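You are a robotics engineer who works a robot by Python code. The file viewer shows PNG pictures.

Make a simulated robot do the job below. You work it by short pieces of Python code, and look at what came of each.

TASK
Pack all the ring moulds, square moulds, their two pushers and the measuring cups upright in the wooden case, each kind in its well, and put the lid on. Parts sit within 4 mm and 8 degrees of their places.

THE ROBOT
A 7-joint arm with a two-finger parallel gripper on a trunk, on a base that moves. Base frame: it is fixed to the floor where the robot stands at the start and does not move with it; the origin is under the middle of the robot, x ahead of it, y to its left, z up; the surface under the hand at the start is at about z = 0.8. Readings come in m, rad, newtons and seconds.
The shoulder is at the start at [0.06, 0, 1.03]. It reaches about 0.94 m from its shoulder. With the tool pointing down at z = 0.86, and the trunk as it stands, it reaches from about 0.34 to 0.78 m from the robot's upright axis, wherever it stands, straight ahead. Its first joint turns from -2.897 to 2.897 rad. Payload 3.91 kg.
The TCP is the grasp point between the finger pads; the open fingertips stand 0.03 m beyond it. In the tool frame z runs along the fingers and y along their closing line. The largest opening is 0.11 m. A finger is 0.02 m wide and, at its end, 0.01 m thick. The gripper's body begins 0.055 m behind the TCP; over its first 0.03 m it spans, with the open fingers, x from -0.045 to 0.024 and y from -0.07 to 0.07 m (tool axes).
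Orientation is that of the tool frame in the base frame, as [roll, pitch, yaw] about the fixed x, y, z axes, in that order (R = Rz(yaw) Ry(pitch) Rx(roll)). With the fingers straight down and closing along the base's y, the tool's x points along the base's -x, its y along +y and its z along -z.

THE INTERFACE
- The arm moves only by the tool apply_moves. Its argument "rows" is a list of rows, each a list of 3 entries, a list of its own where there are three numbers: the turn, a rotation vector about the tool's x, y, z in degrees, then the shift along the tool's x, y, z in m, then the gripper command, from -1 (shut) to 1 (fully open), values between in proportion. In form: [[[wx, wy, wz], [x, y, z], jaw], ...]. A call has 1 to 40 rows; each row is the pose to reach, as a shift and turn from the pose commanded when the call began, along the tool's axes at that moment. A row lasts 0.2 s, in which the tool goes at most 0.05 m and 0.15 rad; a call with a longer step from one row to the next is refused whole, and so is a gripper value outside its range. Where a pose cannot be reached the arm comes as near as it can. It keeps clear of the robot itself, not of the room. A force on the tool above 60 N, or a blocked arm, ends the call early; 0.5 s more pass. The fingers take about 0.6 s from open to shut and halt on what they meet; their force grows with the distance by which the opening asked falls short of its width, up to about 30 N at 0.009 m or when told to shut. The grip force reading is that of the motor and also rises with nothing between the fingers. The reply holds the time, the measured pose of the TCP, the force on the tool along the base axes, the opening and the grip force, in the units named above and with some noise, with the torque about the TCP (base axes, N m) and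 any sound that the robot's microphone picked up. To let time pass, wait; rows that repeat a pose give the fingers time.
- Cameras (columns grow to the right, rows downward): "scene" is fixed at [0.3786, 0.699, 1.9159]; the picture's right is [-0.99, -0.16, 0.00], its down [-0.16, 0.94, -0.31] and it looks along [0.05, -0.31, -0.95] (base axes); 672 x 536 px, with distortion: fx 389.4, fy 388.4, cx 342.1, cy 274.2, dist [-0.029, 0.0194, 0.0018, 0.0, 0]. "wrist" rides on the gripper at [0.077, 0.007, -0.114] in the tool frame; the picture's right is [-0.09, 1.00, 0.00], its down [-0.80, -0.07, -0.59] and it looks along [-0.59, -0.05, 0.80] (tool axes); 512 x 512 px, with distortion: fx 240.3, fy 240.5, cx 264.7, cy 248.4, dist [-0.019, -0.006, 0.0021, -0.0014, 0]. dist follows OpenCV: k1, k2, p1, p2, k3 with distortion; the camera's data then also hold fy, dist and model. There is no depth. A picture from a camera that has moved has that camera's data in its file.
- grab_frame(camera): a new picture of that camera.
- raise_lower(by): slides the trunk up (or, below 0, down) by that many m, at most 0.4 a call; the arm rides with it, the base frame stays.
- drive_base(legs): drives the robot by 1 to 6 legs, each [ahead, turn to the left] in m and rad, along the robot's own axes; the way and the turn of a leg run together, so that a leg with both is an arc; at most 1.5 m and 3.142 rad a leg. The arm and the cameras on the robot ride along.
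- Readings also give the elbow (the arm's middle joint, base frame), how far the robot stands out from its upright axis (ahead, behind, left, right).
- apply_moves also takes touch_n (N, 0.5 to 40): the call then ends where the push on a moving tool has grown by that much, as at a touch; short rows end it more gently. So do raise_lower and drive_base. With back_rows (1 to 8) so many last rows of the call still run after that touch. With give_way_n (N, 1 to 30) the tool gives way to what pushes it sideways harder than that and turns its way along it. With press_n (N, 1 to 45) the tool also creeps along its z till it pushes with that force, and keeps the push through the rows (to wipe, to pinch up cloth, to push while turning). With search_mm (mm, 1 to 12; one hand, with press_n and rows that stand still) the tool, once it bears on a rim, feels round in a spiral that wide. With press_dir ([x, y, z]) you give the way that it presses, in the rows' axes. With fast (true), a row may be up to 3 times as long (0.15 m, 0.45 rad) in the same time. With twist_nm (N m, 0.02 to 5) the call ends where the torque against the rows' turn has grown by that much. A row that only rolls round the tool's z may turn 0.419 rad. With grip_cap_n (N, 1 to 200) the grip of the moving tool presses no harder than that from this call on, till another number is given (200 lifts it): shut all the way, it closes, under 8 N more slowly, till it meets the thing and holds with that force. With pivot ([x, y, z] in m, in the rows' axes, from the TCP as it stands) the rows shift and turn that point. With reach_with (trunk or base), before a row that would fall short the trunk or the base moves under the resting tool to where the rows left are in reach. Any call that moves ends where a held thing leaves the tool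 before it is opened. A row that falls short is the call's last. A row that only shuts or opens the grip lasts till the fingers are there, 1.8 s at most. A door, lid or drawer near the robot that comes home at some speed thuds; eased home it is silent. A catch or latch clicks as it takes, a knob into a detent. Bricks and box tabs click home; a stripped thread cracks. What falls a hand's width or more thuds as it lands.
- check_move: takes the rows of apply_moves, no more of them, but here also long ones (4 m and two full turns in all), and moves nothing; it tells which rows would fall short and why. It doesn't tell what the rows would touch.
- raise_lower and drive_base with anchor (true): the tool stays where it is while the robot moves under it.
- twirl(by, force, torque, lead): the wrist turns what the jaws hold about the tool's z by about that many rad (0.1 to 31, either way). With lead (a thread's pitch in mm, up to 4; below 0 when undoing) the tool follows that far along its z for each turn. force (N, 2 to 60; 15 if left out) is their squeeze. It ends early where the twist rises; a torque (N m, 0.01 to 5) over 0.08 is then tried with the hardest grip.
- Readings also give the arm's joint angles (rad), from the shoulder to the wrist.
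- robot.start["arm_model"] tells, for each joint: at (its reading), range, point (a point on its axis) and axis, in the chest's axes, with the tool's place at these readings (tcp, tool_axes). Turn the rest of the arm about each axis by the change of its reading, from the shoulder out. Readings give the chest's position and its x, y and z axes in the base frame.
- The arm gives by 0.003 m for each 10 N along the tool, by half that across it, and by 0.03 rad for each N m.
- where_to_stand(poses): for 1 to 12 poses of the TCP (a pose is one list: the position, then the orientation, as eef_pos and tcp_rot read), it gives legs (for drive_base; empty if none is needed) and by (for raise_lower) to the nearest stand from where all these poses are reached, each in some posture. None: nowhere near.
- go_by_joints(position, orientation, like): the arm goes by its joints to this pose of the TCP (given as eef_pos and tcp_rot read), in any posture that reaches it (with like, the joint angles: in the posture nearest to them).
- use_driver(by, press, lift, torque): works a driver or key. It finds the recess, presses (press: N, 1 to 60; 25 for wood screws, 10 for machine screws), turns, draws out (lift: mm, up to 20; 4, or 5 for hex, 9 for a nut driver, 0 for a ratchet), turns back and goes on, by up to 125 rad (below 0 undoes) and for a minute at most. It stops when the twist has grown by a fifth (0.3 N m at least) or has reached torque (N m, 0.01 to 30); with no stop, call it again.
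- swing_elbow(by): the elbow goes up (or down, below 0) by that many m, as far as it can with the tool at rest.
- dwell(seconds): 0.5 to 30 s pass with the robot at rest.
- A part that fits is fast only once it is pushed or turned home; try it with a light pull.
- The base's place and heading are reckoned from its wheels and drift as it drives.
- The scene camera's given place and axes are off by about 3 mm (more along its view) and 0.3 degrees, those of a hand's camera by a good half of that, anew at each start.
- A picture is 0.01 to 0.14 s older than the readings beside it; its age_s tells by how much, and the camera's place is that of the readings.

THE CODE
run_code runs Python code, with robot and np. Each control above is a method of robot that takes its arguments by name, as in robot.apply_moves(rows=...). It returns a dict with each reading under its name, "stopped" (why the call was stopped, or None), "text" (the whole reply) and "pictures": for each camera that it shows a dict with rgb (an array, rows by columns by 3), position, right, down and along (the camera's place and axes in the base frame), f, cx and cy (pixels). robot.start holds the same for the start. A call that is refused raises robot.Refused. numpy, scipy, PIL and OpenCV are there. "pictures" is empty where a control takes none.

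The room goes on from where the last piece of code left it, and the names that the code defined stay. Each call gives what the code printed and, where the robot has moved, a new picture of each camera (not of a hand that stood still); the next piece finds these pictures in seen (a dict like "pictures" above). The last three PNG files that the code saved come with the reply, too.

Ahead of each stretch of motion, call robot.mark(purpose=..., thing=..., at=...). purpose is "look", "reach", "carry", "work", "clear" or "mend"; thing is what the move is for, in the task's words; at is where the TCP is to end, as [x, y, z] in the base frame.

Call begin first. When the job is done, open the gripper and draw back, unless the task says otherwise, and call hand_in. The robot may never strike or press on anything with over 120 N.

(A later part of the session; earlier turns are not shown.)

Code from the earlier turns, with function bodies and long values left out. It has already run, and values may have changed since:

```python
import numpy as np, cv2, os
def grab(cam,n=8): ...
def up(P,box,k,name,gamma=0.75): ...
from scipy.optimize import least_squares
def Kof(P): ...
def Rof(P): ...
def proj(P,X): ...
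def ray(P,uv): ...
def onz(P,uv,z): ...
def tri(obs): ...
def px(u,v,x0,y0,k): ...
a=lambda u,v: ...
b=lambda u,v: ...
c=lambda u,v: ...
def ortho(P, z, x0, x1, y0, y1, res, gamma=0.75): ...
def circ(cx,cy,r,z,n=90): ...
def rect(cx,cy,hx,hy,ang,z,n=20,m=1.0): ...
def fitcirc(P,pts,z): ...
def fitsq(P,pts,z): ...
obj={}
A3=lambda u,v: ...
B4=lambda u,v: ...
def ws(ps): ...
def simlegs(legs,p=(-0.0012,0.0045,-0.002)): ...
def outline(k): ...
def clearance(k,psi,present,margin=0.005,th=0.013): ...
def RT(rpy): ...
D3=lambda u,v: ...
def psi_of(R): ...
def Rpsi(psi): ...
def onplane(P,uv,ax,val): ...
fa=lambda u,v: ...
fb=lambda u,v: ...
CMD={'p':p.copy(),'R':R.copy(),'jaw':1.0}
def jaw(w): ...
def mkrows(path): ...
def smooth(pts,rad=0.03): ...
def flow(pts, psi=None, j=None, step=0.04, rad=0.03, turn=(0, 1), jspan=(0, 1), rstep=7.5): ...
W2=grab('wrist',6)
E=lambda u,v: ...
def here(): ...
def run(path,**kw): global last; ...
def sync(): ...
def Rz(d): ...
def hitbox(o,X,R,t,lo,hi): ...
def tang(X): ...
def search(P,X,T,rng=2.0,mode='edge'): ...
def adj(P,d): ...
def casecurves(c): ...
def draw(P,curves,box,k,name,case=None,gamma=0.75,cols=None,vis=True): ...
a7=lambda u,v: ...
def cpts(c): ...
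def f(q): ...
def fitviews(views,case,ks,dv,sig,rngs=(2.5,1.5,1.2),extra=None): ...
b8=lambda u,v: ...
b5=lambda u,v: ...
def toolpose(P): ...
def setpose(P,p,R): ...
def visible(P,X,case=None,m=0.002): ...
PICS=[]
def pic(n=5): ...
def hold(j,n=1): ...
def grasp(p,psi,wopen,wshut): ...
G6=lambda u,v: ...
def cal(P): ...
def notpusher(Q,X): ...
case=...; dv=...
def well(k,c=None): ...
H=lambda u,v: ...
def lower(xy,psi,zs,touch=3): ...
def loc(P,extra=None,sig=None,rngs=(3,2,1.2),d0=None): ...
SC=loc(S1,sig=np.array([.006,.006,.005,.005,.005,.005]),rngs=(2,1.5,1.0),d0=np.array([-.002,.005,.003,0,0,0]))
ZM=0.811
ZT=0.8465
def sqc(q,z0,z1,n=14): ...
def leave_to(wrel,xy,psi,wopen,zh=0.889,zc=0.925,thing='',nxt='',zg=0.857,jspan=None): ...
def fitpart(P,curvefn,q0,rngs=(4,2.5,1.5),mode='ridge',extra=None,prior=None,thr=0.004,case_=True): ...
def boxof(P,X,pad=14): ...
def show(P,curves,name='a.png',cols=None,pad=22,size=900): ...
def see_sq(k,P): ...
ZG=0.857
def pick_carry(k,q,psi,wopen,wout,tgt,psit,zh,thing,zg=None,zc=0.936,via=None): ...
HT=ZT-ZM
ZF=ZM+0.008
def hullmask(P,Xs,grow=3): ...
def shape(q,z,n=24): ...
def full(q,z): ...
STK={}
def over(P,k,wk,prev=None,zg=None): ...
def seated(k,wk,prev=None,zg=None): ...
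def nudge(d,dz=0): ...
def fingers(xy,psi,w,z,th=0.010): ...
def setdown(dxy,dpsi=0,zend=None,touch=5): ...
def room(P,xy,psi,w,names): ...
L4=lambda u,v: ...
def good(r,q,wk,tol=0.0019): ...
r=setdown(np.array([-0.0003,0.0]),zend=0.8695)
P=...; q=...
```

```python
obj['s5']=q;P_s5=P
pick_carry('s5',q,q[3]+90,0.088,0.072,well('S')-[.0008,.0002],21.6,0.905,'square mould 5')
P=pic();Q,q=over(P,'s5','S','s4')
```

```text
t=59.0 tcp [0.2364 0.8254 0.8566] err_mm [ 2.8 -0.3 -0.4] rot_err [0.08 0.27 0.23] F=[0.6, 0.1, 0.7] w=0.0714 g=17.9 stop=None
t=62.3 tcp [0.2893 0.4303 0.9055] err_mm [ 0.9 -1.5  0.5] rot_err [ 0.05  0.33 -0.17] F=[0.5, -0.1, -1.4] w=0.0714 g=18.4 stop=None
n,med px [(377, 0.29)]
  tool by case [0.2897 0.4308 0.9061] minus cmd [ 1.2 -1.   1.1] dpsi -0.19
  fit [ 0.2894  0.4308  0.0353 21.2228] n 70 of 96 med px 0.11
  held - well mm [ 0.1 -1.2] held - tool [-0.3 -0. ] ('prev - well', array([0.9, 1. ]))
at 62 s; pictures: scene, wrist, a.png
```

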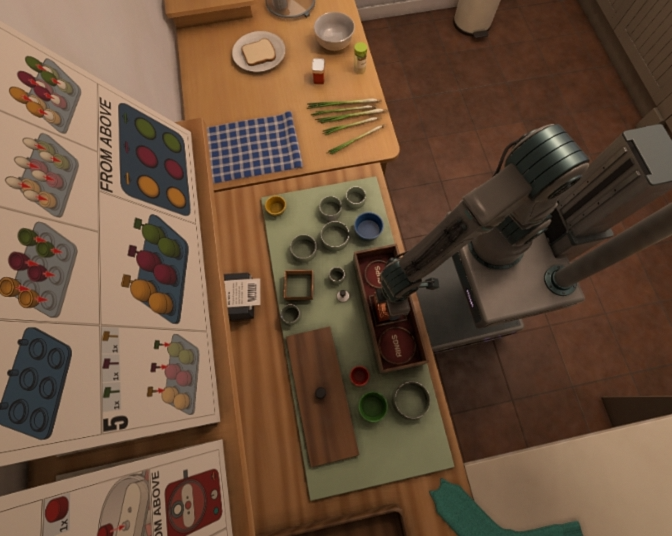

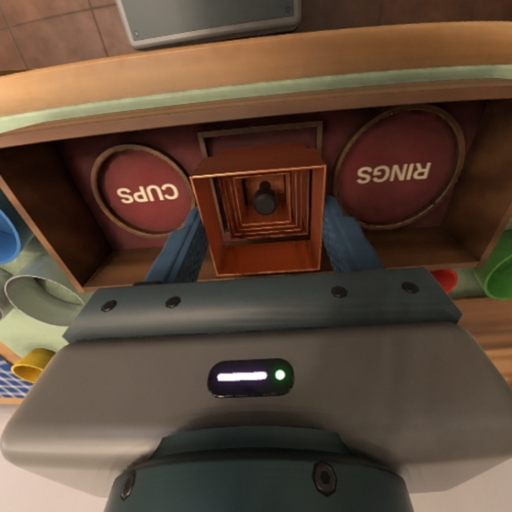

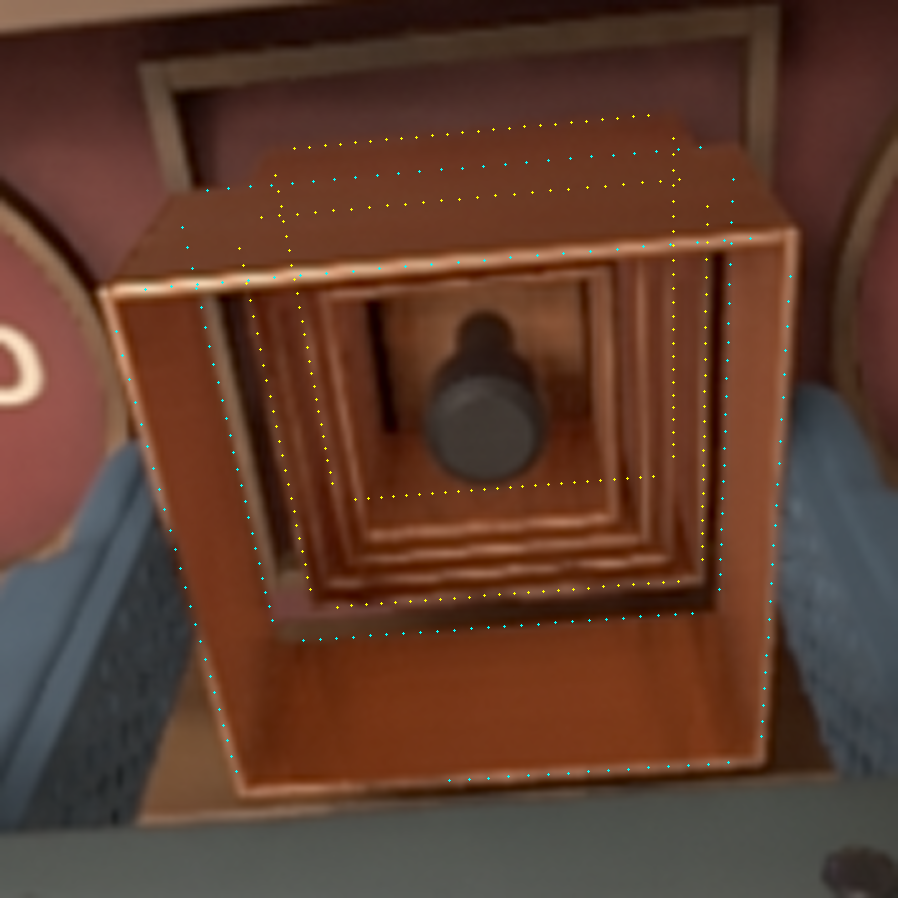

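```python
r=setdown(np.array([0.0002,0.0008]),dpsi=0.2,zend=0.8645)
Q,q=seated('s5','S');os.replace('a.png','b.png')
if good(r,q,'S'):
    obj['s6'][2]=0.0393
    leave_to(0.082,obj['s6'][:2]-[0.0005,.002],9.8,0.091,thing='square mould 5',nxt='square mould 6 (largest)')
    P=pic();q=see_sq('s6',P)
```

```text
t=64.7 tcp [0.2899 0.4331 0.8644] err_mm [ 1.2  0.5 -0.1] rot_err [0.13 0.17 0.11] F=[-0.1, -0.6, 0.8] w=0.0714 g=17.8 stop=None
n,med px [(273, 0.3)]
  tool by case [0.2892 0.4335 0.8658] minus cmd [0.5 0.9 1.3] dpsi 0.05
  fit [ 0.2889  0.4333  0.0353 21.7348] n 72 of 96 med px 0.10
  held - well mm [-0.4  1.3] held - tool [-0.3 -0.2] 
t=65.3 tcp [0.2899 0.4332 0.8643] err_mm [ 1.2  0.6 -0.2] rot_err [0.12 0.14 0.12] F=[-0.7, -1.1, -0.2] w=0.0814 g=0.1 stop=None
   ['mean force: [-0.08, -0.04, -0.05]']
t=67.8 tcp [0.5515 0.4078 0.89  ] err_mm [ 0.6 -0.4  1. ] rot_err [0.08 0.26 0.1 ] F=[0.3, -0.7, -0.7] w=0.0915 g=0.0 stop=None
  fit [ 0.5519  0.4078  0.0394 10.272 ] n 96 of 96 med px 0.15
  shift mm [ 0.6 -2.4  0.1] 0.5
at 68 s; pictures: scene, wrist, b.png, a.png
```

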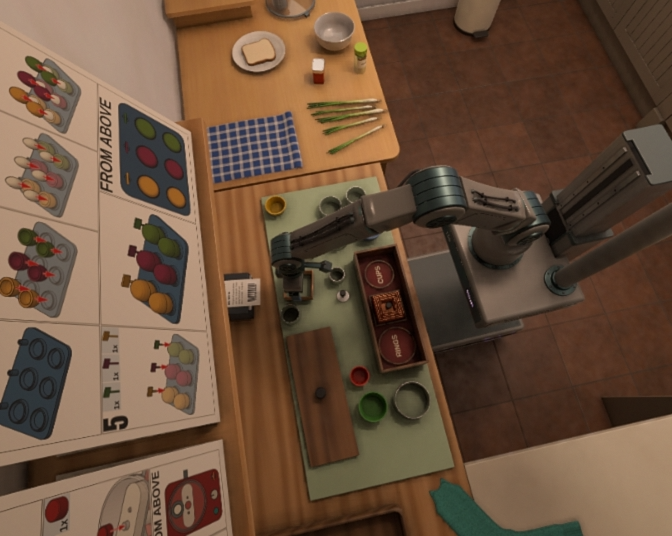

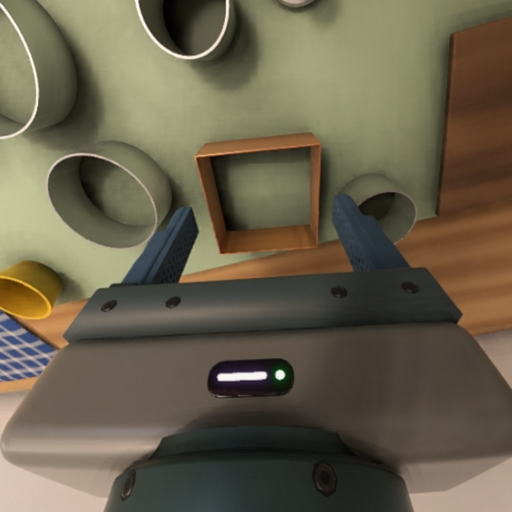

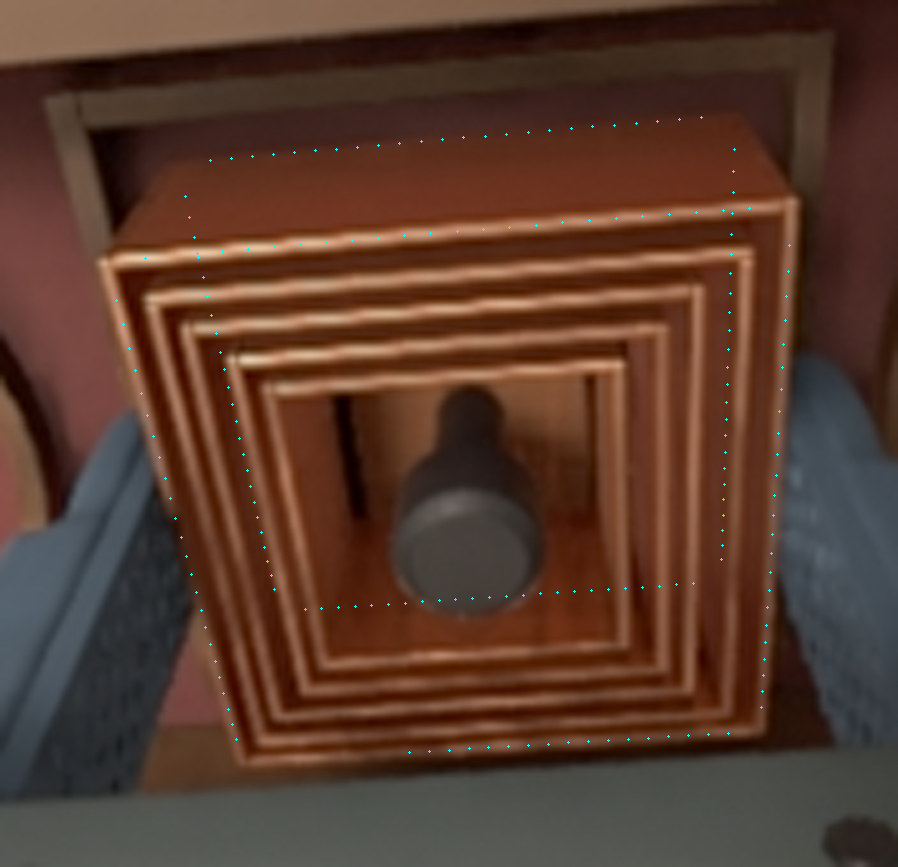

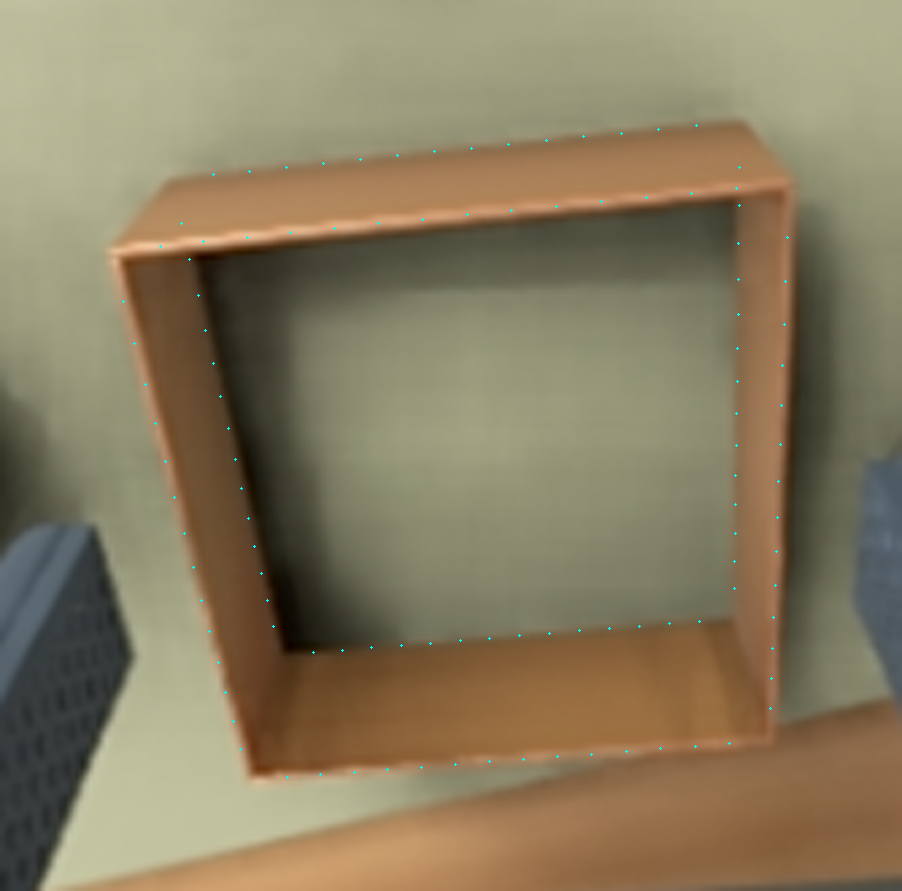

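```python
obj['s6']=q
obj['r2'][2]=0.0253
obj['r2']=fitpart(P,lambda q:[shape(q,ZT)],obj['r2']+[.0005,-.0024,0],rngs=(4,2.5,1.5),prior=[.002,.002,.0002])
F=fingers(q[:2],q[3],0.091,0.843);cl=min(np.linalg.norm(f[:,None,:2]-shape(obj['r2'],0)[None,:,:2],axis=2).min() for f in F);print(cl)
if cl>0.004:
    pick_carry('s6',q,q[3],0.091,0.080,well('S')-[.0011,.0],21.6,0.905,'square mould 6 (largest)')
    P=pic();Q,q=over(P,'s6','S','s5')
```

```text
fit [0.5572 0.4976 0.0253] n 50 of 96 med px 0.04
0.00860919010488698
t=69.0 tcp [0.5515 0.4081 0.8586] err_mm [-0.4  0.4  1.6] rot_err [-0.05  0.16 -0.07] F=[0.6, 1.4, 0.6] w=0.0797 g=18.3 stop=None
t=71.5 tcp [0.2863 0.4319 0.9053] err_mm [-1.9 -0.1  0.3] rot_err [ 0.24 -0.02  0.04] F=[-0.5, 0.7, -1.2] w=0.0797 g=17.8 stop=None
n,med px [(336, 0.29)]
  tool by case [0.2876 0.4318 0.9057] minus cmd [-0.6 -0.2  0.7] dpsi 0.02
  fit [ 0.2872  0.4318  0.0391 21.6784] n 58 of 96 med px 0.12
  held - well mm [-2.1 -0.2] held - tool [-0.4 -0. ] ('prev - well', array([-0.4,  1.3]))
at 71 s; pictures: scene, wrist, a.png
```

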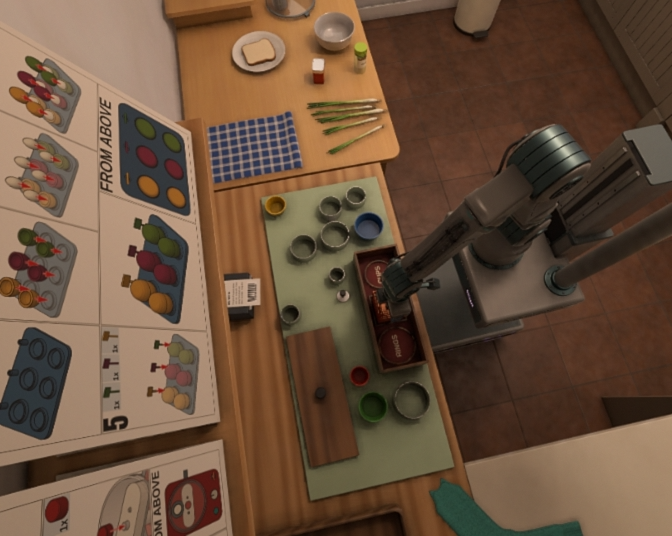

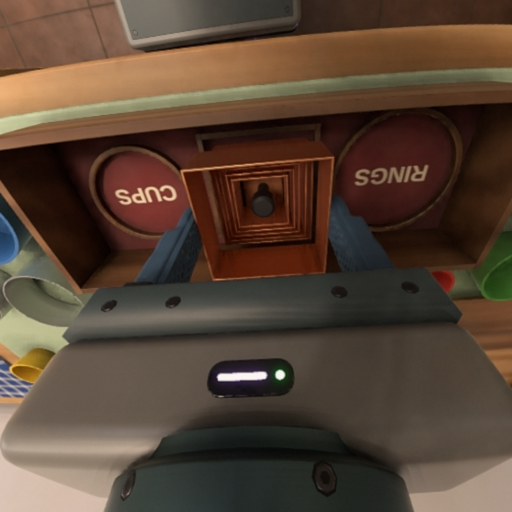

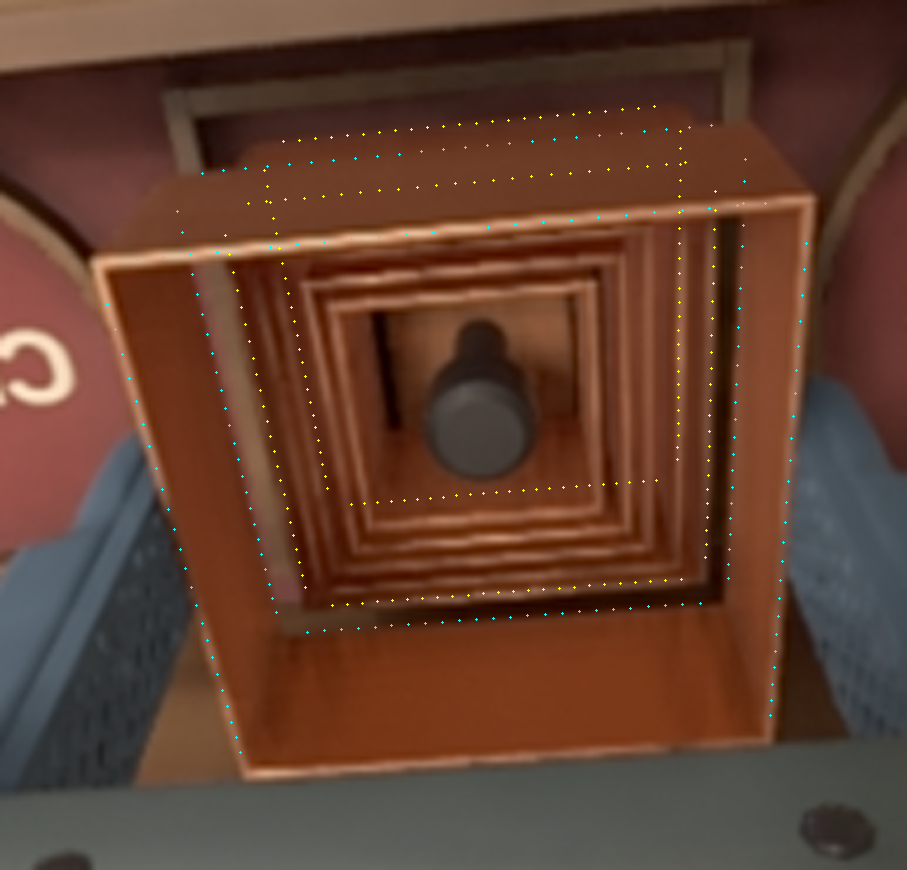

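```python
r=setdown(np.array([0.0011,0.0001]),zend=0.8650)
Q,q=seated('s6','S')
```

```text
t=73.7 tcp [0.2885 0.433  0.8661] err_mm [-0.7  0.9  1.1] rot_err [ 0.2  -0.02  0.08] F=[0.6, 0.2, 2.6] w=0.0797 g=18.4 stop=None
n,med px [(233, 0.29)]
  tool by case [0.2898 0.4332 0.8664] minus cmd [0.5 1.1 1.4] dpsi -0.03
  fit [ 0.2895  0.4331  0.0391 21.6634] n 56 of 96 med px 0.12
  held - well mm [0.2 1.1] held - tool [-0.3 -0.1]
at 74 s; pictures: scene, wrist, a.png
```

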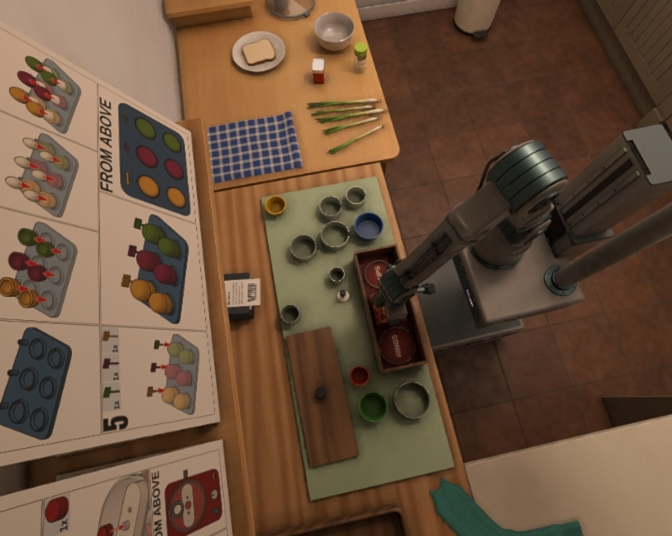

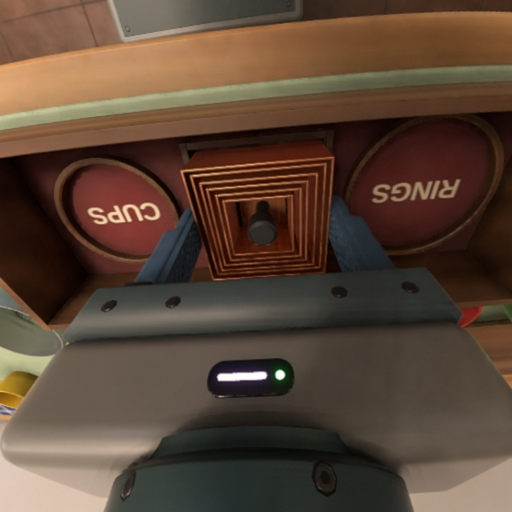

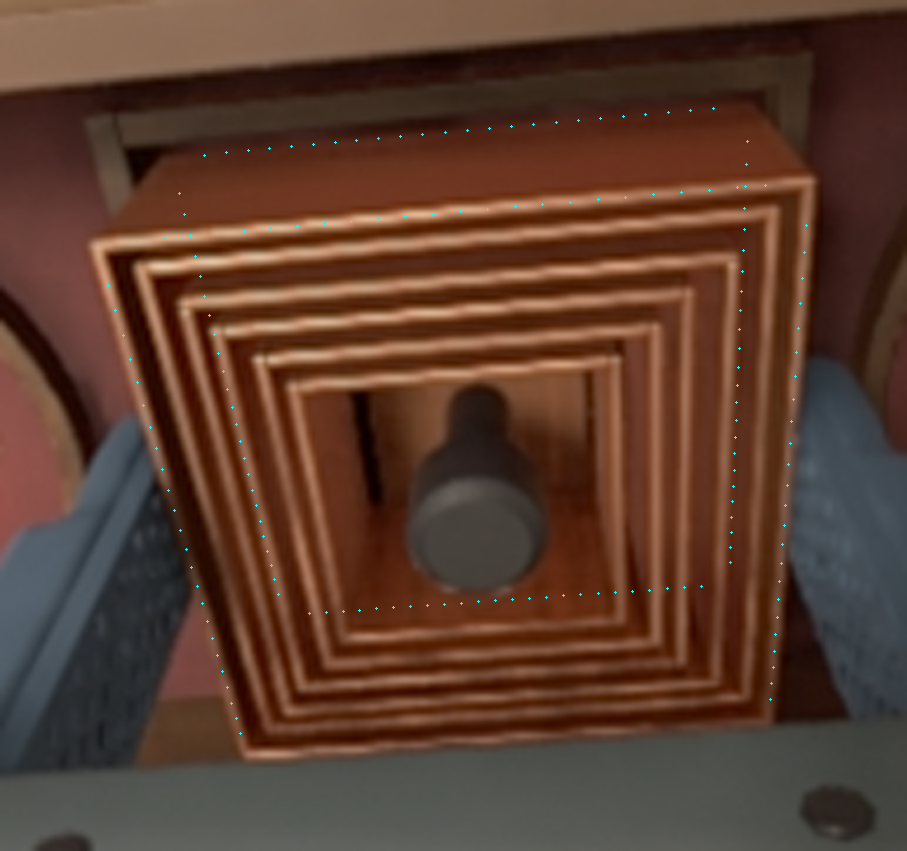

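```python
PR=66.5
leave_to(0.090,np.array([0.4215,0.4153]),PR,0.044,zh=0.893,zc=0.927,thing='square mould 6 (largest)',nxt='round pusher',zg=0.866)
P=pic()
q=fitpart(P,lambda q:[shape(q,0.8485)],np.array([0.4215,0.4153,0.009]),mode='edge',rngs=(4,2.5,1.5),prior=[.004,.004,.0005],thr=0.01,extra=lambda P,X:((X[:,:2]-[0.4215,0.4153])@[np.cos(np.radians(PR)),np.sin(np.radians(PR))])>-0.001)
q2=fitpart(P,lambda q:[shape(q,ZM+0.002)],np.array([q[0],q[1],0.0183]),mode='edge',rngs=(3,2,1.5),prior=[.004,.004,.0005],thr=0.01,extra=hullmask(P,[np.r_[full(q,0.85),full(q,0.83)]]))
show(P,[shape(q,0.8485,10),shape(q2,ZM+.002,14)])
```

```text
t=75.2 tcp [0.2884 0.4331 0.866 ] err_mm [-0.9  1.   1. ] rot_err [ 0.17 -0.01  0.11] F=[0.4, 0.3, -1.2] w=0.0892 g=0.0 stop=None
   ['mean force: [0.29, 0.13, 0.11]']
t=77.4 tcp [0.4197 0.4154 0.8929] err_mm [-1.8  0.1 -0.1] rot_err [0.04 0.05 0.03] F=[0.3, -0.1, -1.0] w=0.0445 g=0.0 stop=None
  fit [0.423  0.4172 0.0089] n 60 of 96 med px 0.02
  fit [0.423  0.4171 0.0185] n 69 of 96 med px 0.15
at 77 s; pictures: scene, wrist, a.png
```

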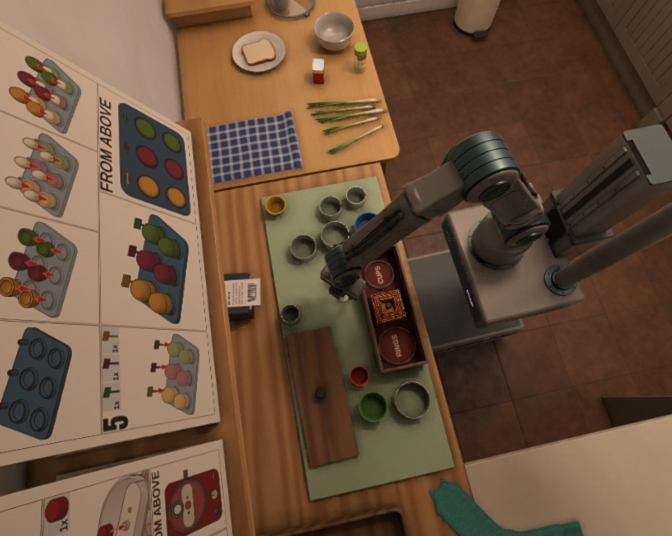

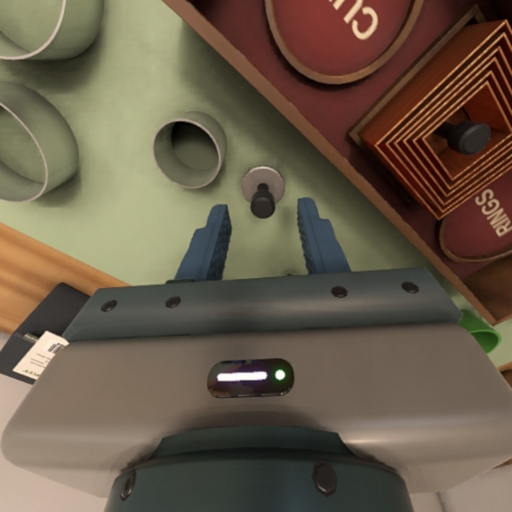

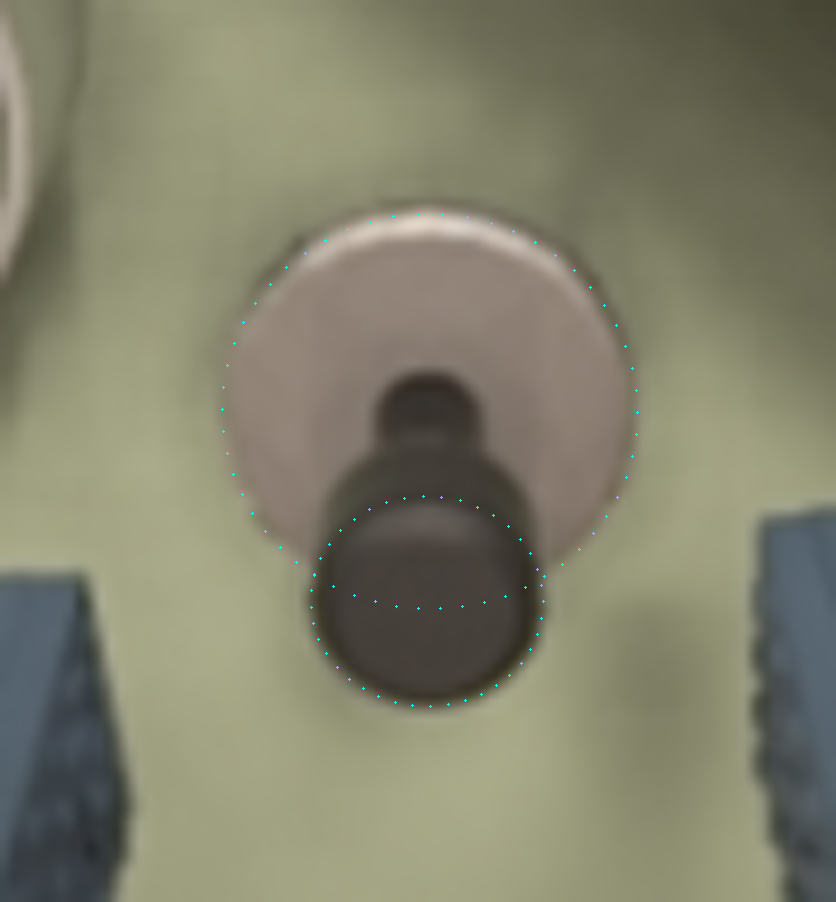

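```python
obj['pR']=q
obj['r1']=fitpart(P,lambda q:[shape(q,ZT)],obj['r1'],rngs=(5,2.5,1.5),prior=[.004,.004,.001])
pick_carry('pR',q-[.0005,.0005,0],PR,0.036,0.0175,well('R')-[.0007,.0003],PR,0.884,'round pusher',zg=0.866,zc=0.948)
P=pic()
def stackmask(P,extra=[],grow=4):
    hs=[np.r_[full(STK['s6'],ZF),full(STK['s6'],ZF+HT)]]+extra
    return hullmask(P,hs,grow)
def overp(P):
    t=CMD['p'];q0=np.array([t[0],t[1],0.0185]);dz=t[2]-0.866
    Q=loc(P,stackmask(P,[np.r_[full(q0,ZM+dz),full(q0,0.85+dz)]]));tp,tR=toolpose(Q);dz=tp[2]-0.866
    print('  tool by case',tp,'minus cmd',((tp-t)*1000).round(1))
    qk=np.array([tp[0],tp[1],.009])
    q2=fitpart(Q,lambda q:[shape(q,ZM+0.002+dz)],np.array([tp[0],tp[1],0.0185]),mode='edge',rngs=(3,2,1.5),prior=[.004,.004,.0001],thr=0.01,extra=hullmask(Q,[np.r_[full(qk,0.85+dz),full(qk,0.83+dz)]]))
    qk[:2]=q2[:2];show(Q,[shape(q2,ZM+.002+dz,14),shape(qk,0.8485+dz,10)]);print('held - well',((q2[:2]-well('R'))*1000).round(1))
    draw(Q,casecurves(case),(0,0,512,300),2.6,'b.png',case);return Q,q2
Q,q=overp(P)
```

```text
fit [0.4493 0.3623 0.0213] n 96 of 96 med px 0.12
t=78.9 tcp [0.4218 0.4163 0.8658] err_mm [-0.8 -0.4 -0.2] rot_err [-0.04  0.01  0.01] F=[0.0, 0.4, 0.1] w=0.0169 g=17.3 stop=None
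t=81.5 tcp [0.2494 0.5314 0.8834] err_mm [ 0.6 -1.6 -0.6] rot_err [ 0.01 -0.04 -0.04] F=[-0.4, 0.3, -1.0] w=0.0169 g=17.6 stop=None
n,med px [(209, 0.21)]
  tool by case [0.2501 0.5319 0.8846] minus cmd [ 1.3 -1.   0.6]
  fit [0.2501 0.5319 0.0185] n 46 of 96 med px 0.15
held - well [ 0.6 -1.4]
at 82 s; pictures: scene, wrist, a.png, b.png
```

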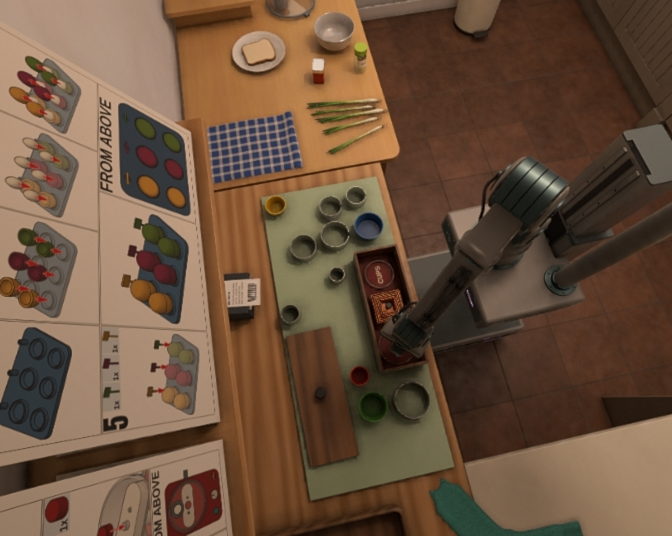

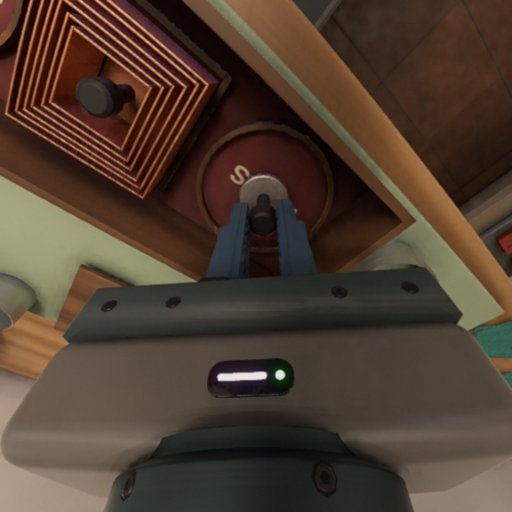

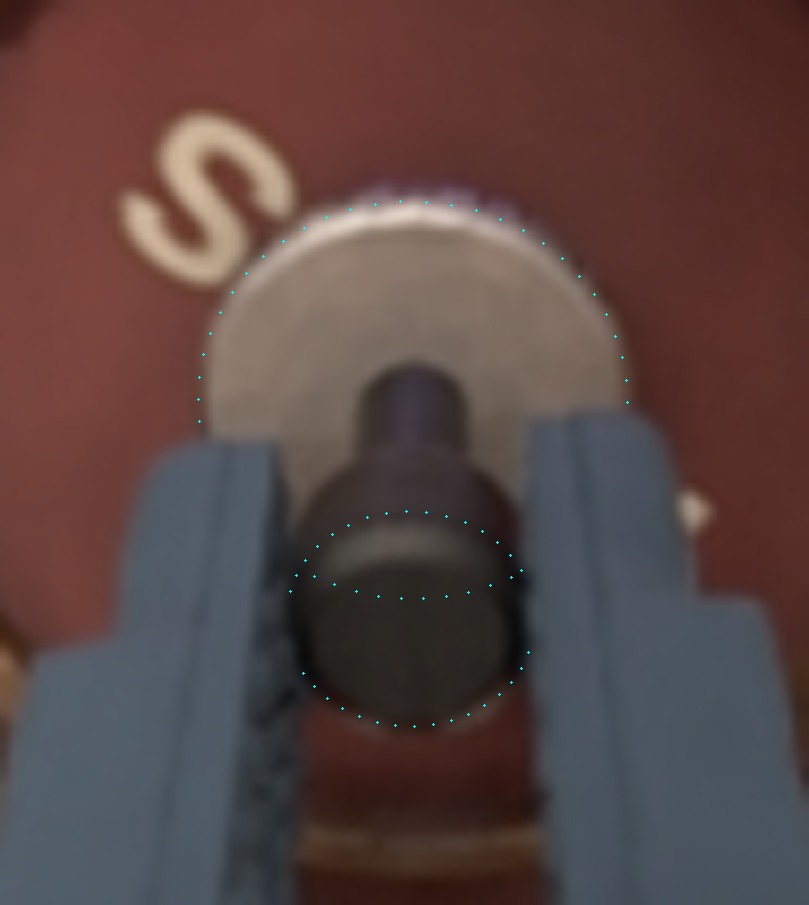

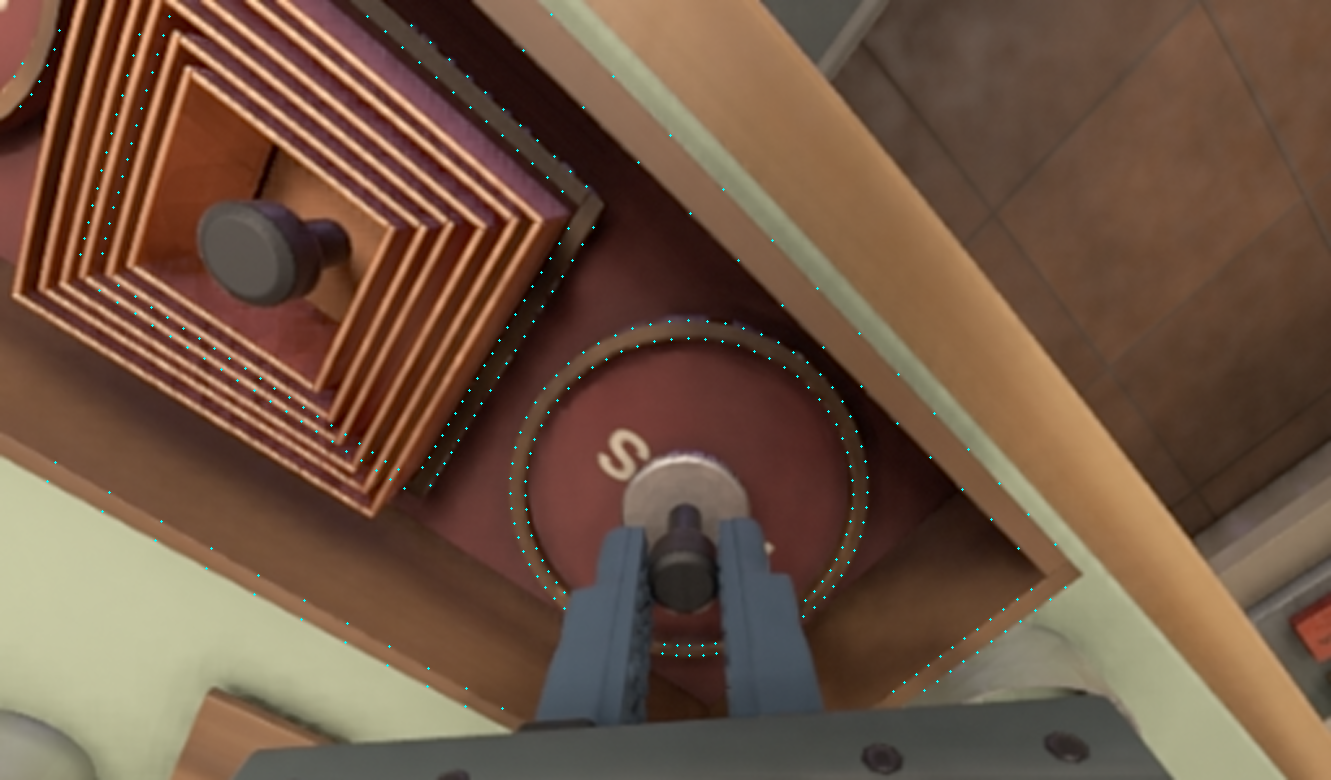

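```python
r=setdown(np.array([-0.0004,0.0008]),zend=0.8738)
P=pic(4);Q,q=overp(P);os.replace('a.png','c.png');os.remove('b.png');STK['pR']=q;Q_pR=Q
if good(r,q,'R',0.0017):
    leave_to(0.028,obj['r1'][:2],PR,0.060,thing='round pusher',nxt='ring mould 1 (smallest)')
    P=pic()
    def see_r(k,P):
        o=obj[k];q=fitpart(P,lambda q:[shape(q,ZT)],o,rngs=(6,4,2.5,1.5),prior=[.004,.004,.001])
        show(P,[shape(q,ZT),shape(q,ZM)]);print('  shift mm',((q-o)*1000).round(1));return q
    q=see_r('r1',P)
```

```text
t=82.6 tcp [0.2497 0.533  0.8746] err_mm [ 1.3 -0.8  0.8] rot_err [-0.04 -0.09  0.01] F=[0.1, -0.6, 0.6] w=0.0169 g=17.5 stop=None
n,med px [(205, 0.21)]
  tool by case [0.2493 0.5332 0.8753] minus cmd [ 0.9 -0.6  1.5]
  fit [0.2494 0.5328 0.0183] n 46 of 96 med px 0.12
held - well [-0.1 -0.5]
t=83.2 tcp [0.2489 0.5338 0.8736] err_mm [ 0.6  0.  -0.2] rot_err [-0.04 -0.05 -0.01] F=[-0.3, 0.1, 0.0] w=0.0277 g=0.0 stop=None
   ['mean force: [0.1, -0.05, 0.61]']
t=85.8 tcp [0.4507 0.3617 0.89  ] err_mm [ 1.4 -0.5  1. ] rot_err [-0.08  0.16  0.02] F=[1.3, 0.3, -0.3] w=0.0598 g=0.1 stop=None
  fit [0.4476 0.3624 0.0213] n 88 of 96 med px 0.10
  shift mm [-1.7  0.1 -0. ]
at 86 s; pictures: scene, wrist, c.png, a.png
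```

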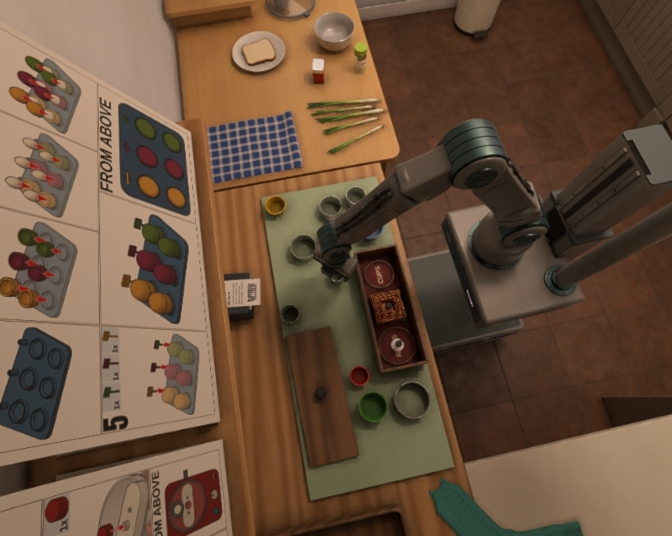

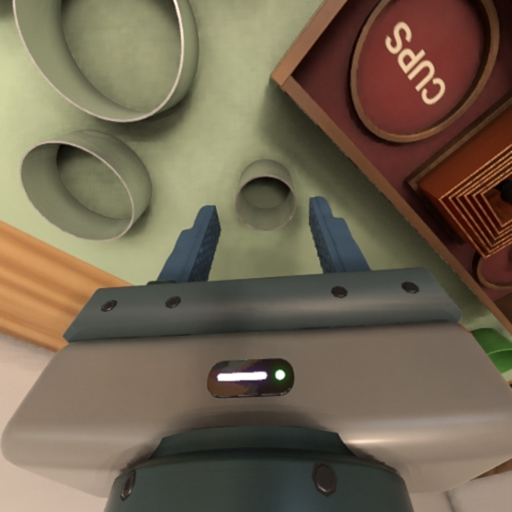

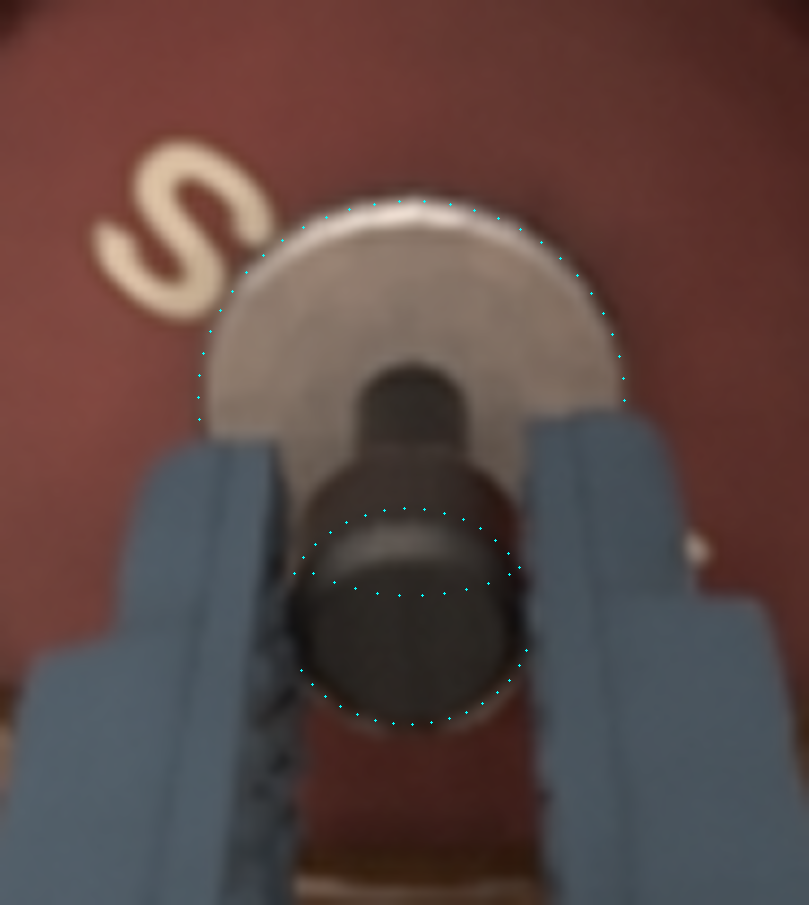

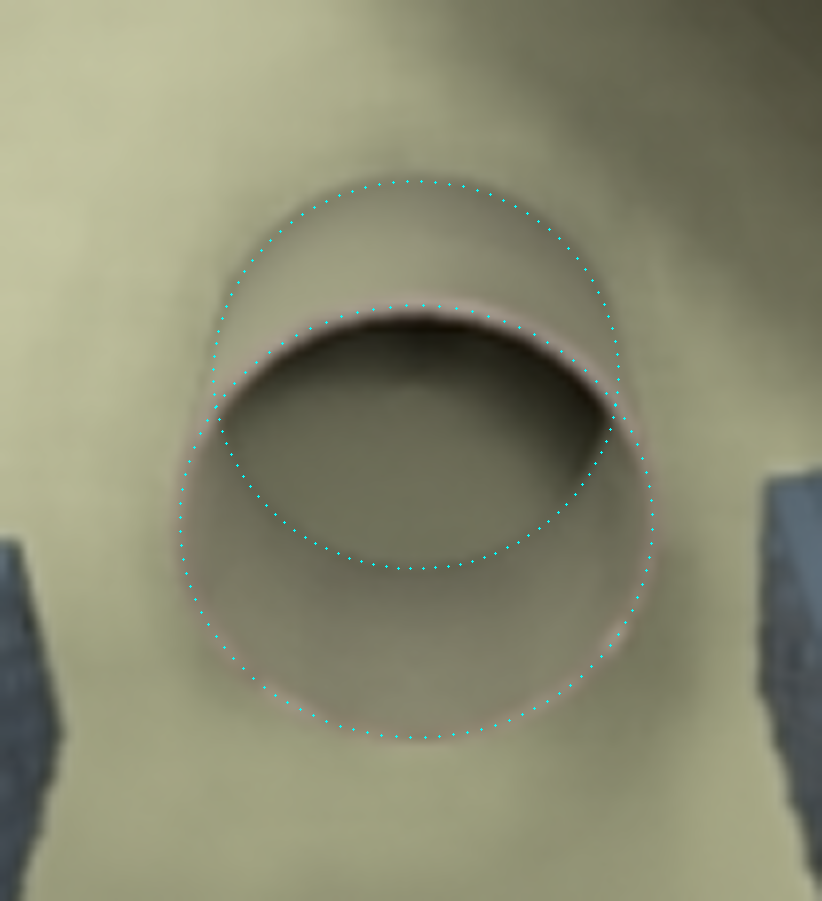

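```python
obj['r1']=q
SQ=['s1','s2','s3','s4','s5','s6']
for i,k in enumerate(SQ):
    STK[k][2]=0.0193+0.004*i
    STK[k]=fitpart(Q_pR,lambda q:[shape(q,ZF+HT-0.0003)],STK[k],rngs=(2.5,1.5),prior=[.002,.002,.0001,1]);print(k,((STK[k][:2]-well('S'))*1000).round(1))
RIDGES=[shape(STK[k],ZF+HT-0.0003,14) for k in('s1','s3','s6')]
def loc2(P,hs,ridges=None,rngs=(3,2,1.2),sig=np.array([.002,.002,.002,.003,.003,.003])):
    ridges=RIDGES if ridges is None else ridges
    ex_h=hullmask(P,hs,4);ex=stackmask(P,hs);d=np.zeros(6)
    L=casecurves(case);X=np.vstack(L);T=np.vstack([tang(x) for x in L]);Xr=np.vstack(ridges);Tr=np.vstack([tang(x) for x in ridges])
    for it,rng in enumerate(rngs+(1.2,)):
        Q=adj(P,d);v=visible(Q,X,case)&ex(Q,X);uv,n,st=search(Q,X,T,rng);v&=st>0.012
        A=[X[v],uv[v],n[v],np.clip(st[v]/.04,0,1)]
        if it>0:
            v=visible(Q,Xr,case)&ex_h(Q,Xr);uv,n,st=search(Q,Xr,Tr,rng,'ridge');v&=st>0.008
            A=[np.concatenate([x,y]) for x,y in zip(A,[Xr[v],uv[v],n[v],0.7*np.clip(st[v]/.03,0,1)])]
        def f(d):
            e=((proj(adj(P,d),A[0])-A[1])*A[2]).sum(1)/max(0.3,rng/6)
            return np.r_[np.sign(e)*np.sqrt(np.log1p(e*e))*A[3]*0.7,d/sig]
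        d=least_squares(f,d,x_scale=1e-3,max_nfev=30).x
    Q=adj(P,d);print('  loc n',len(A[0]),'med px %.2f'%np.median(np.abs(((proj(Q,A[0])-A[1])*A[2]).sum(1))));return Q
def over(P,k,wk,prev=None,zg=None):
    zg=zg or ZG;o=obj[k];t=CMD['p'];zt=t[2]-(zg-ZT)
    q0=np.array([t[0],t[1],o[2]])
    hs=[np.r_[full(q0,zt),full(q0,zt-HT)]]
    if prev: hs.append(np.r_[full(STK[prev],ZF),full(STK[prev],ZF+(HT if prev[0]=='r' else .003))])
    Q=loc2(P,hs);tp,tR=toolpose(Q);print('  tool by case',tp,'minus cmd',((tp-t)*1000).round(1))
    zt=tp[2]-(zg-ZT);q0[:2]=tp[:2]
    q=fitpart(Q,lambda q:[shape(q,zt)],q0,rngs=(3,2,1.5),prior=[.003,.003,.0003])
    cur=[shape(q,zt),shape(q,zt-HT)];cols=[(0,255,255)]*2
    if prev: cur+=[shape(STK[prev],ZF+(HT if prev[0]=='r' else .002)),shape(STK[prev],ZF)];cols+=[(255,255,0)]*2
    show(Q,cur,cols=cols)
    print('  held - well mm',((q[:2]-well(wk))*1000).round(1),'held - tool',((q[:2]-tp[:2])*1000).round(1),('prev - well',((STK[prev][:2]-well(wk))*1000).round(1)) if prev else '')
    return Q,q
pick_carry('r1',q,PR,0.058,0.044,well('R')-[.001,-.0006],PR,0.880,'ring mould 1 (smallest)')
P=pic();Q,q=over(P,'r1','R','pR')
```

```text
fit [ 0.2907  0.4308  0.0196 21.5967] n 96 of 96 med px 0.07
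s1 [ 1.4 -1.2]
  fit [ 0.2907  0.4317  0.0236 21.7546] n 96 of 96 med px 0.07
s2 [ 1.4 -0.3]
  fit [ 0.2908  0.4313  0.0276 21.5642] n 91 of 96 med px 0.06
s3 [ 1.5 -0.7]
  fit [ 0.2907  0.4324  0.0316 21.5764] n 86 of 96 med px 0.08
s4 [1.4 0.4]
  fit [ 0.29    0.4325  0.0357 21.7775] n 76 of 96 med px 0.09
s5 [0.7 0.5]
  fit [ 0.2909  0.4326  0.0396 21.784 ] n 60 of 96 med px 0.05
s6 [1.6 0.6]
t=87.2 tcp [0.4481 0.3619 0.859 ] err_mm [ 0.6 -0.5  2. ] rot_err [-0.13  0.1   0.17] F=[-0.2, -0.1, 0.8] w=0.0432 g=17.7 stop=None
t=89.9 tcp [0.2472 0.5346 0.8815] err_mm [-1.3  0.8  1.5] rot_err [-0.11  0.05 -0.05] F=[-0.4, 0.0, -0.5] w=0.0432 g=17.7 stop=None
  loc n 333 med px 0.08
  tool by case [0.2493 0.5348 0.8817] minus cmd [0.8 0.9 1.7]
  fit [0.249  0.5344 0.0213] n 80 of 96 med px 0.12
  held - well mm [-0.5  1.1] held - tool [-0.3 -0.4] ('prev - well', array([-0.1, -0.5]))
at 90 s; pictures: scene, wrist, a.png
```

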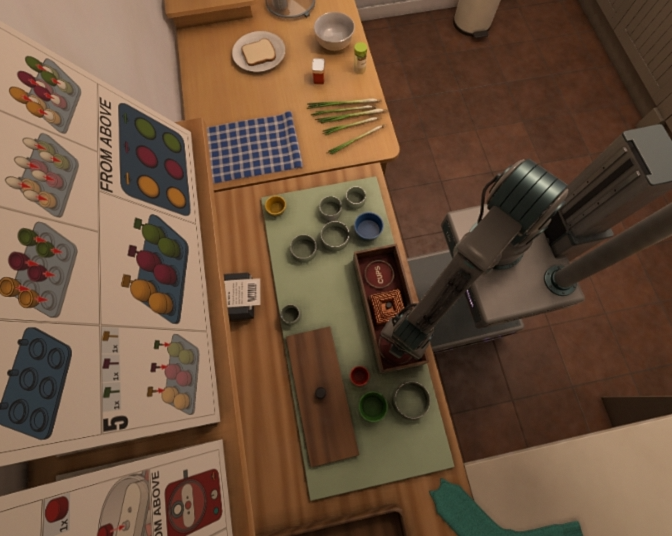

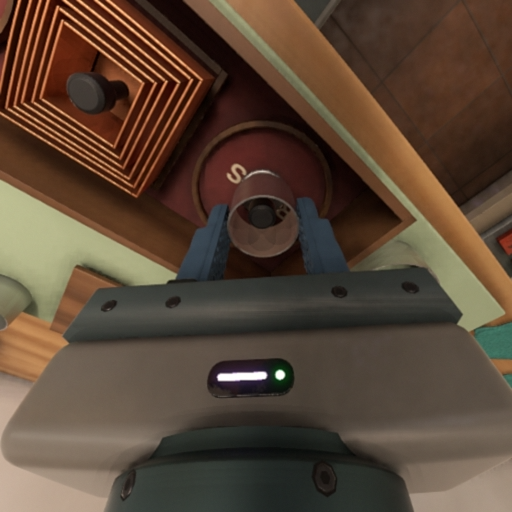

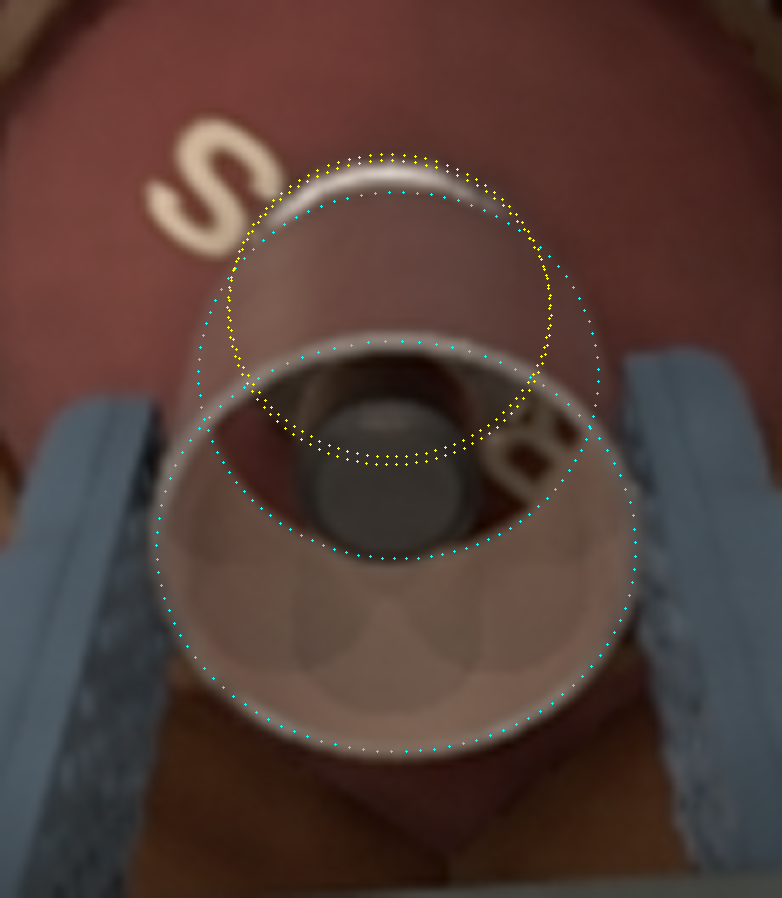

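```python
def ring_down(k,d,nxt,nname,thing,zend=0.8648,wrel=None,wopen=None):
    global P,Q,q,r
    r=setdown(np.array(d),zend=zend)
    Q,q=seated(k,'R');os.replace('a.png','b.png')
    if good(r,q,'R',0.0018):
        D=2*obj[k][2]+0.0014
        leave_to(wrel or D+0.010,obj[nxt][:2],PR,wopen or D+0.008+0.014,thing=thing,nxt=nname)
        P=pic();q=see_r(nxt,P);obj[nxt]=q
for i in range(1,8): obj['r%d'%i][2]=0.0213+0.004*(i-1)
ring_down('r1',[0.0002,-0.0012],'r2','ring mould 2','ring mould 1 (smallest)')
```

```text
t=91.2 tcp [0.2489 0.5322 0.867 ] err_mm [ 0.2 -0.5  2.2] rot_err [-0.19  0.01  0.03] F=[-0.9, -0.6, 3.1] w=0.0432 g=18.1 stop=None
  loc n 319 med px 0.16
  tool by case [0.2496 0.533  0.8666] minus cmd [0.9 0.4 1.8]
  fit [0.2494 0.5327 0.0213] n 79 of 96 med px 0.12
  held - well mm [-0.1 -0.6] held - tool [-0.3 -0.3] 
t=91.8 tcp [0.2482 0.533  0.8657] err_mm [-0.4  0.3  0.9] rot_err [-0.15  0.08  0.02] F=[0.2, -0.3, -0.7] w=0.0541 g=0.0 stop=None
   ['mean force: [0.05, -0.21, 1.37]']
t=94.4 tcp [0.5581 0.4957 0.8878] err_mm [ 0.9 -1.9 -1.2] rot_err [-0.17 -0.07  0.1 ] F=[-0.2, 0.0, 0.5] w=0.066 g=0.1 stop=None
  fit [0.5565 0.5005 0.0254] n 93 of 96 med px 0.11
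  shift mm [-0.7  2.9  0.1]
at 94 s; pictures: scene, wrist, b.png, a.png
```

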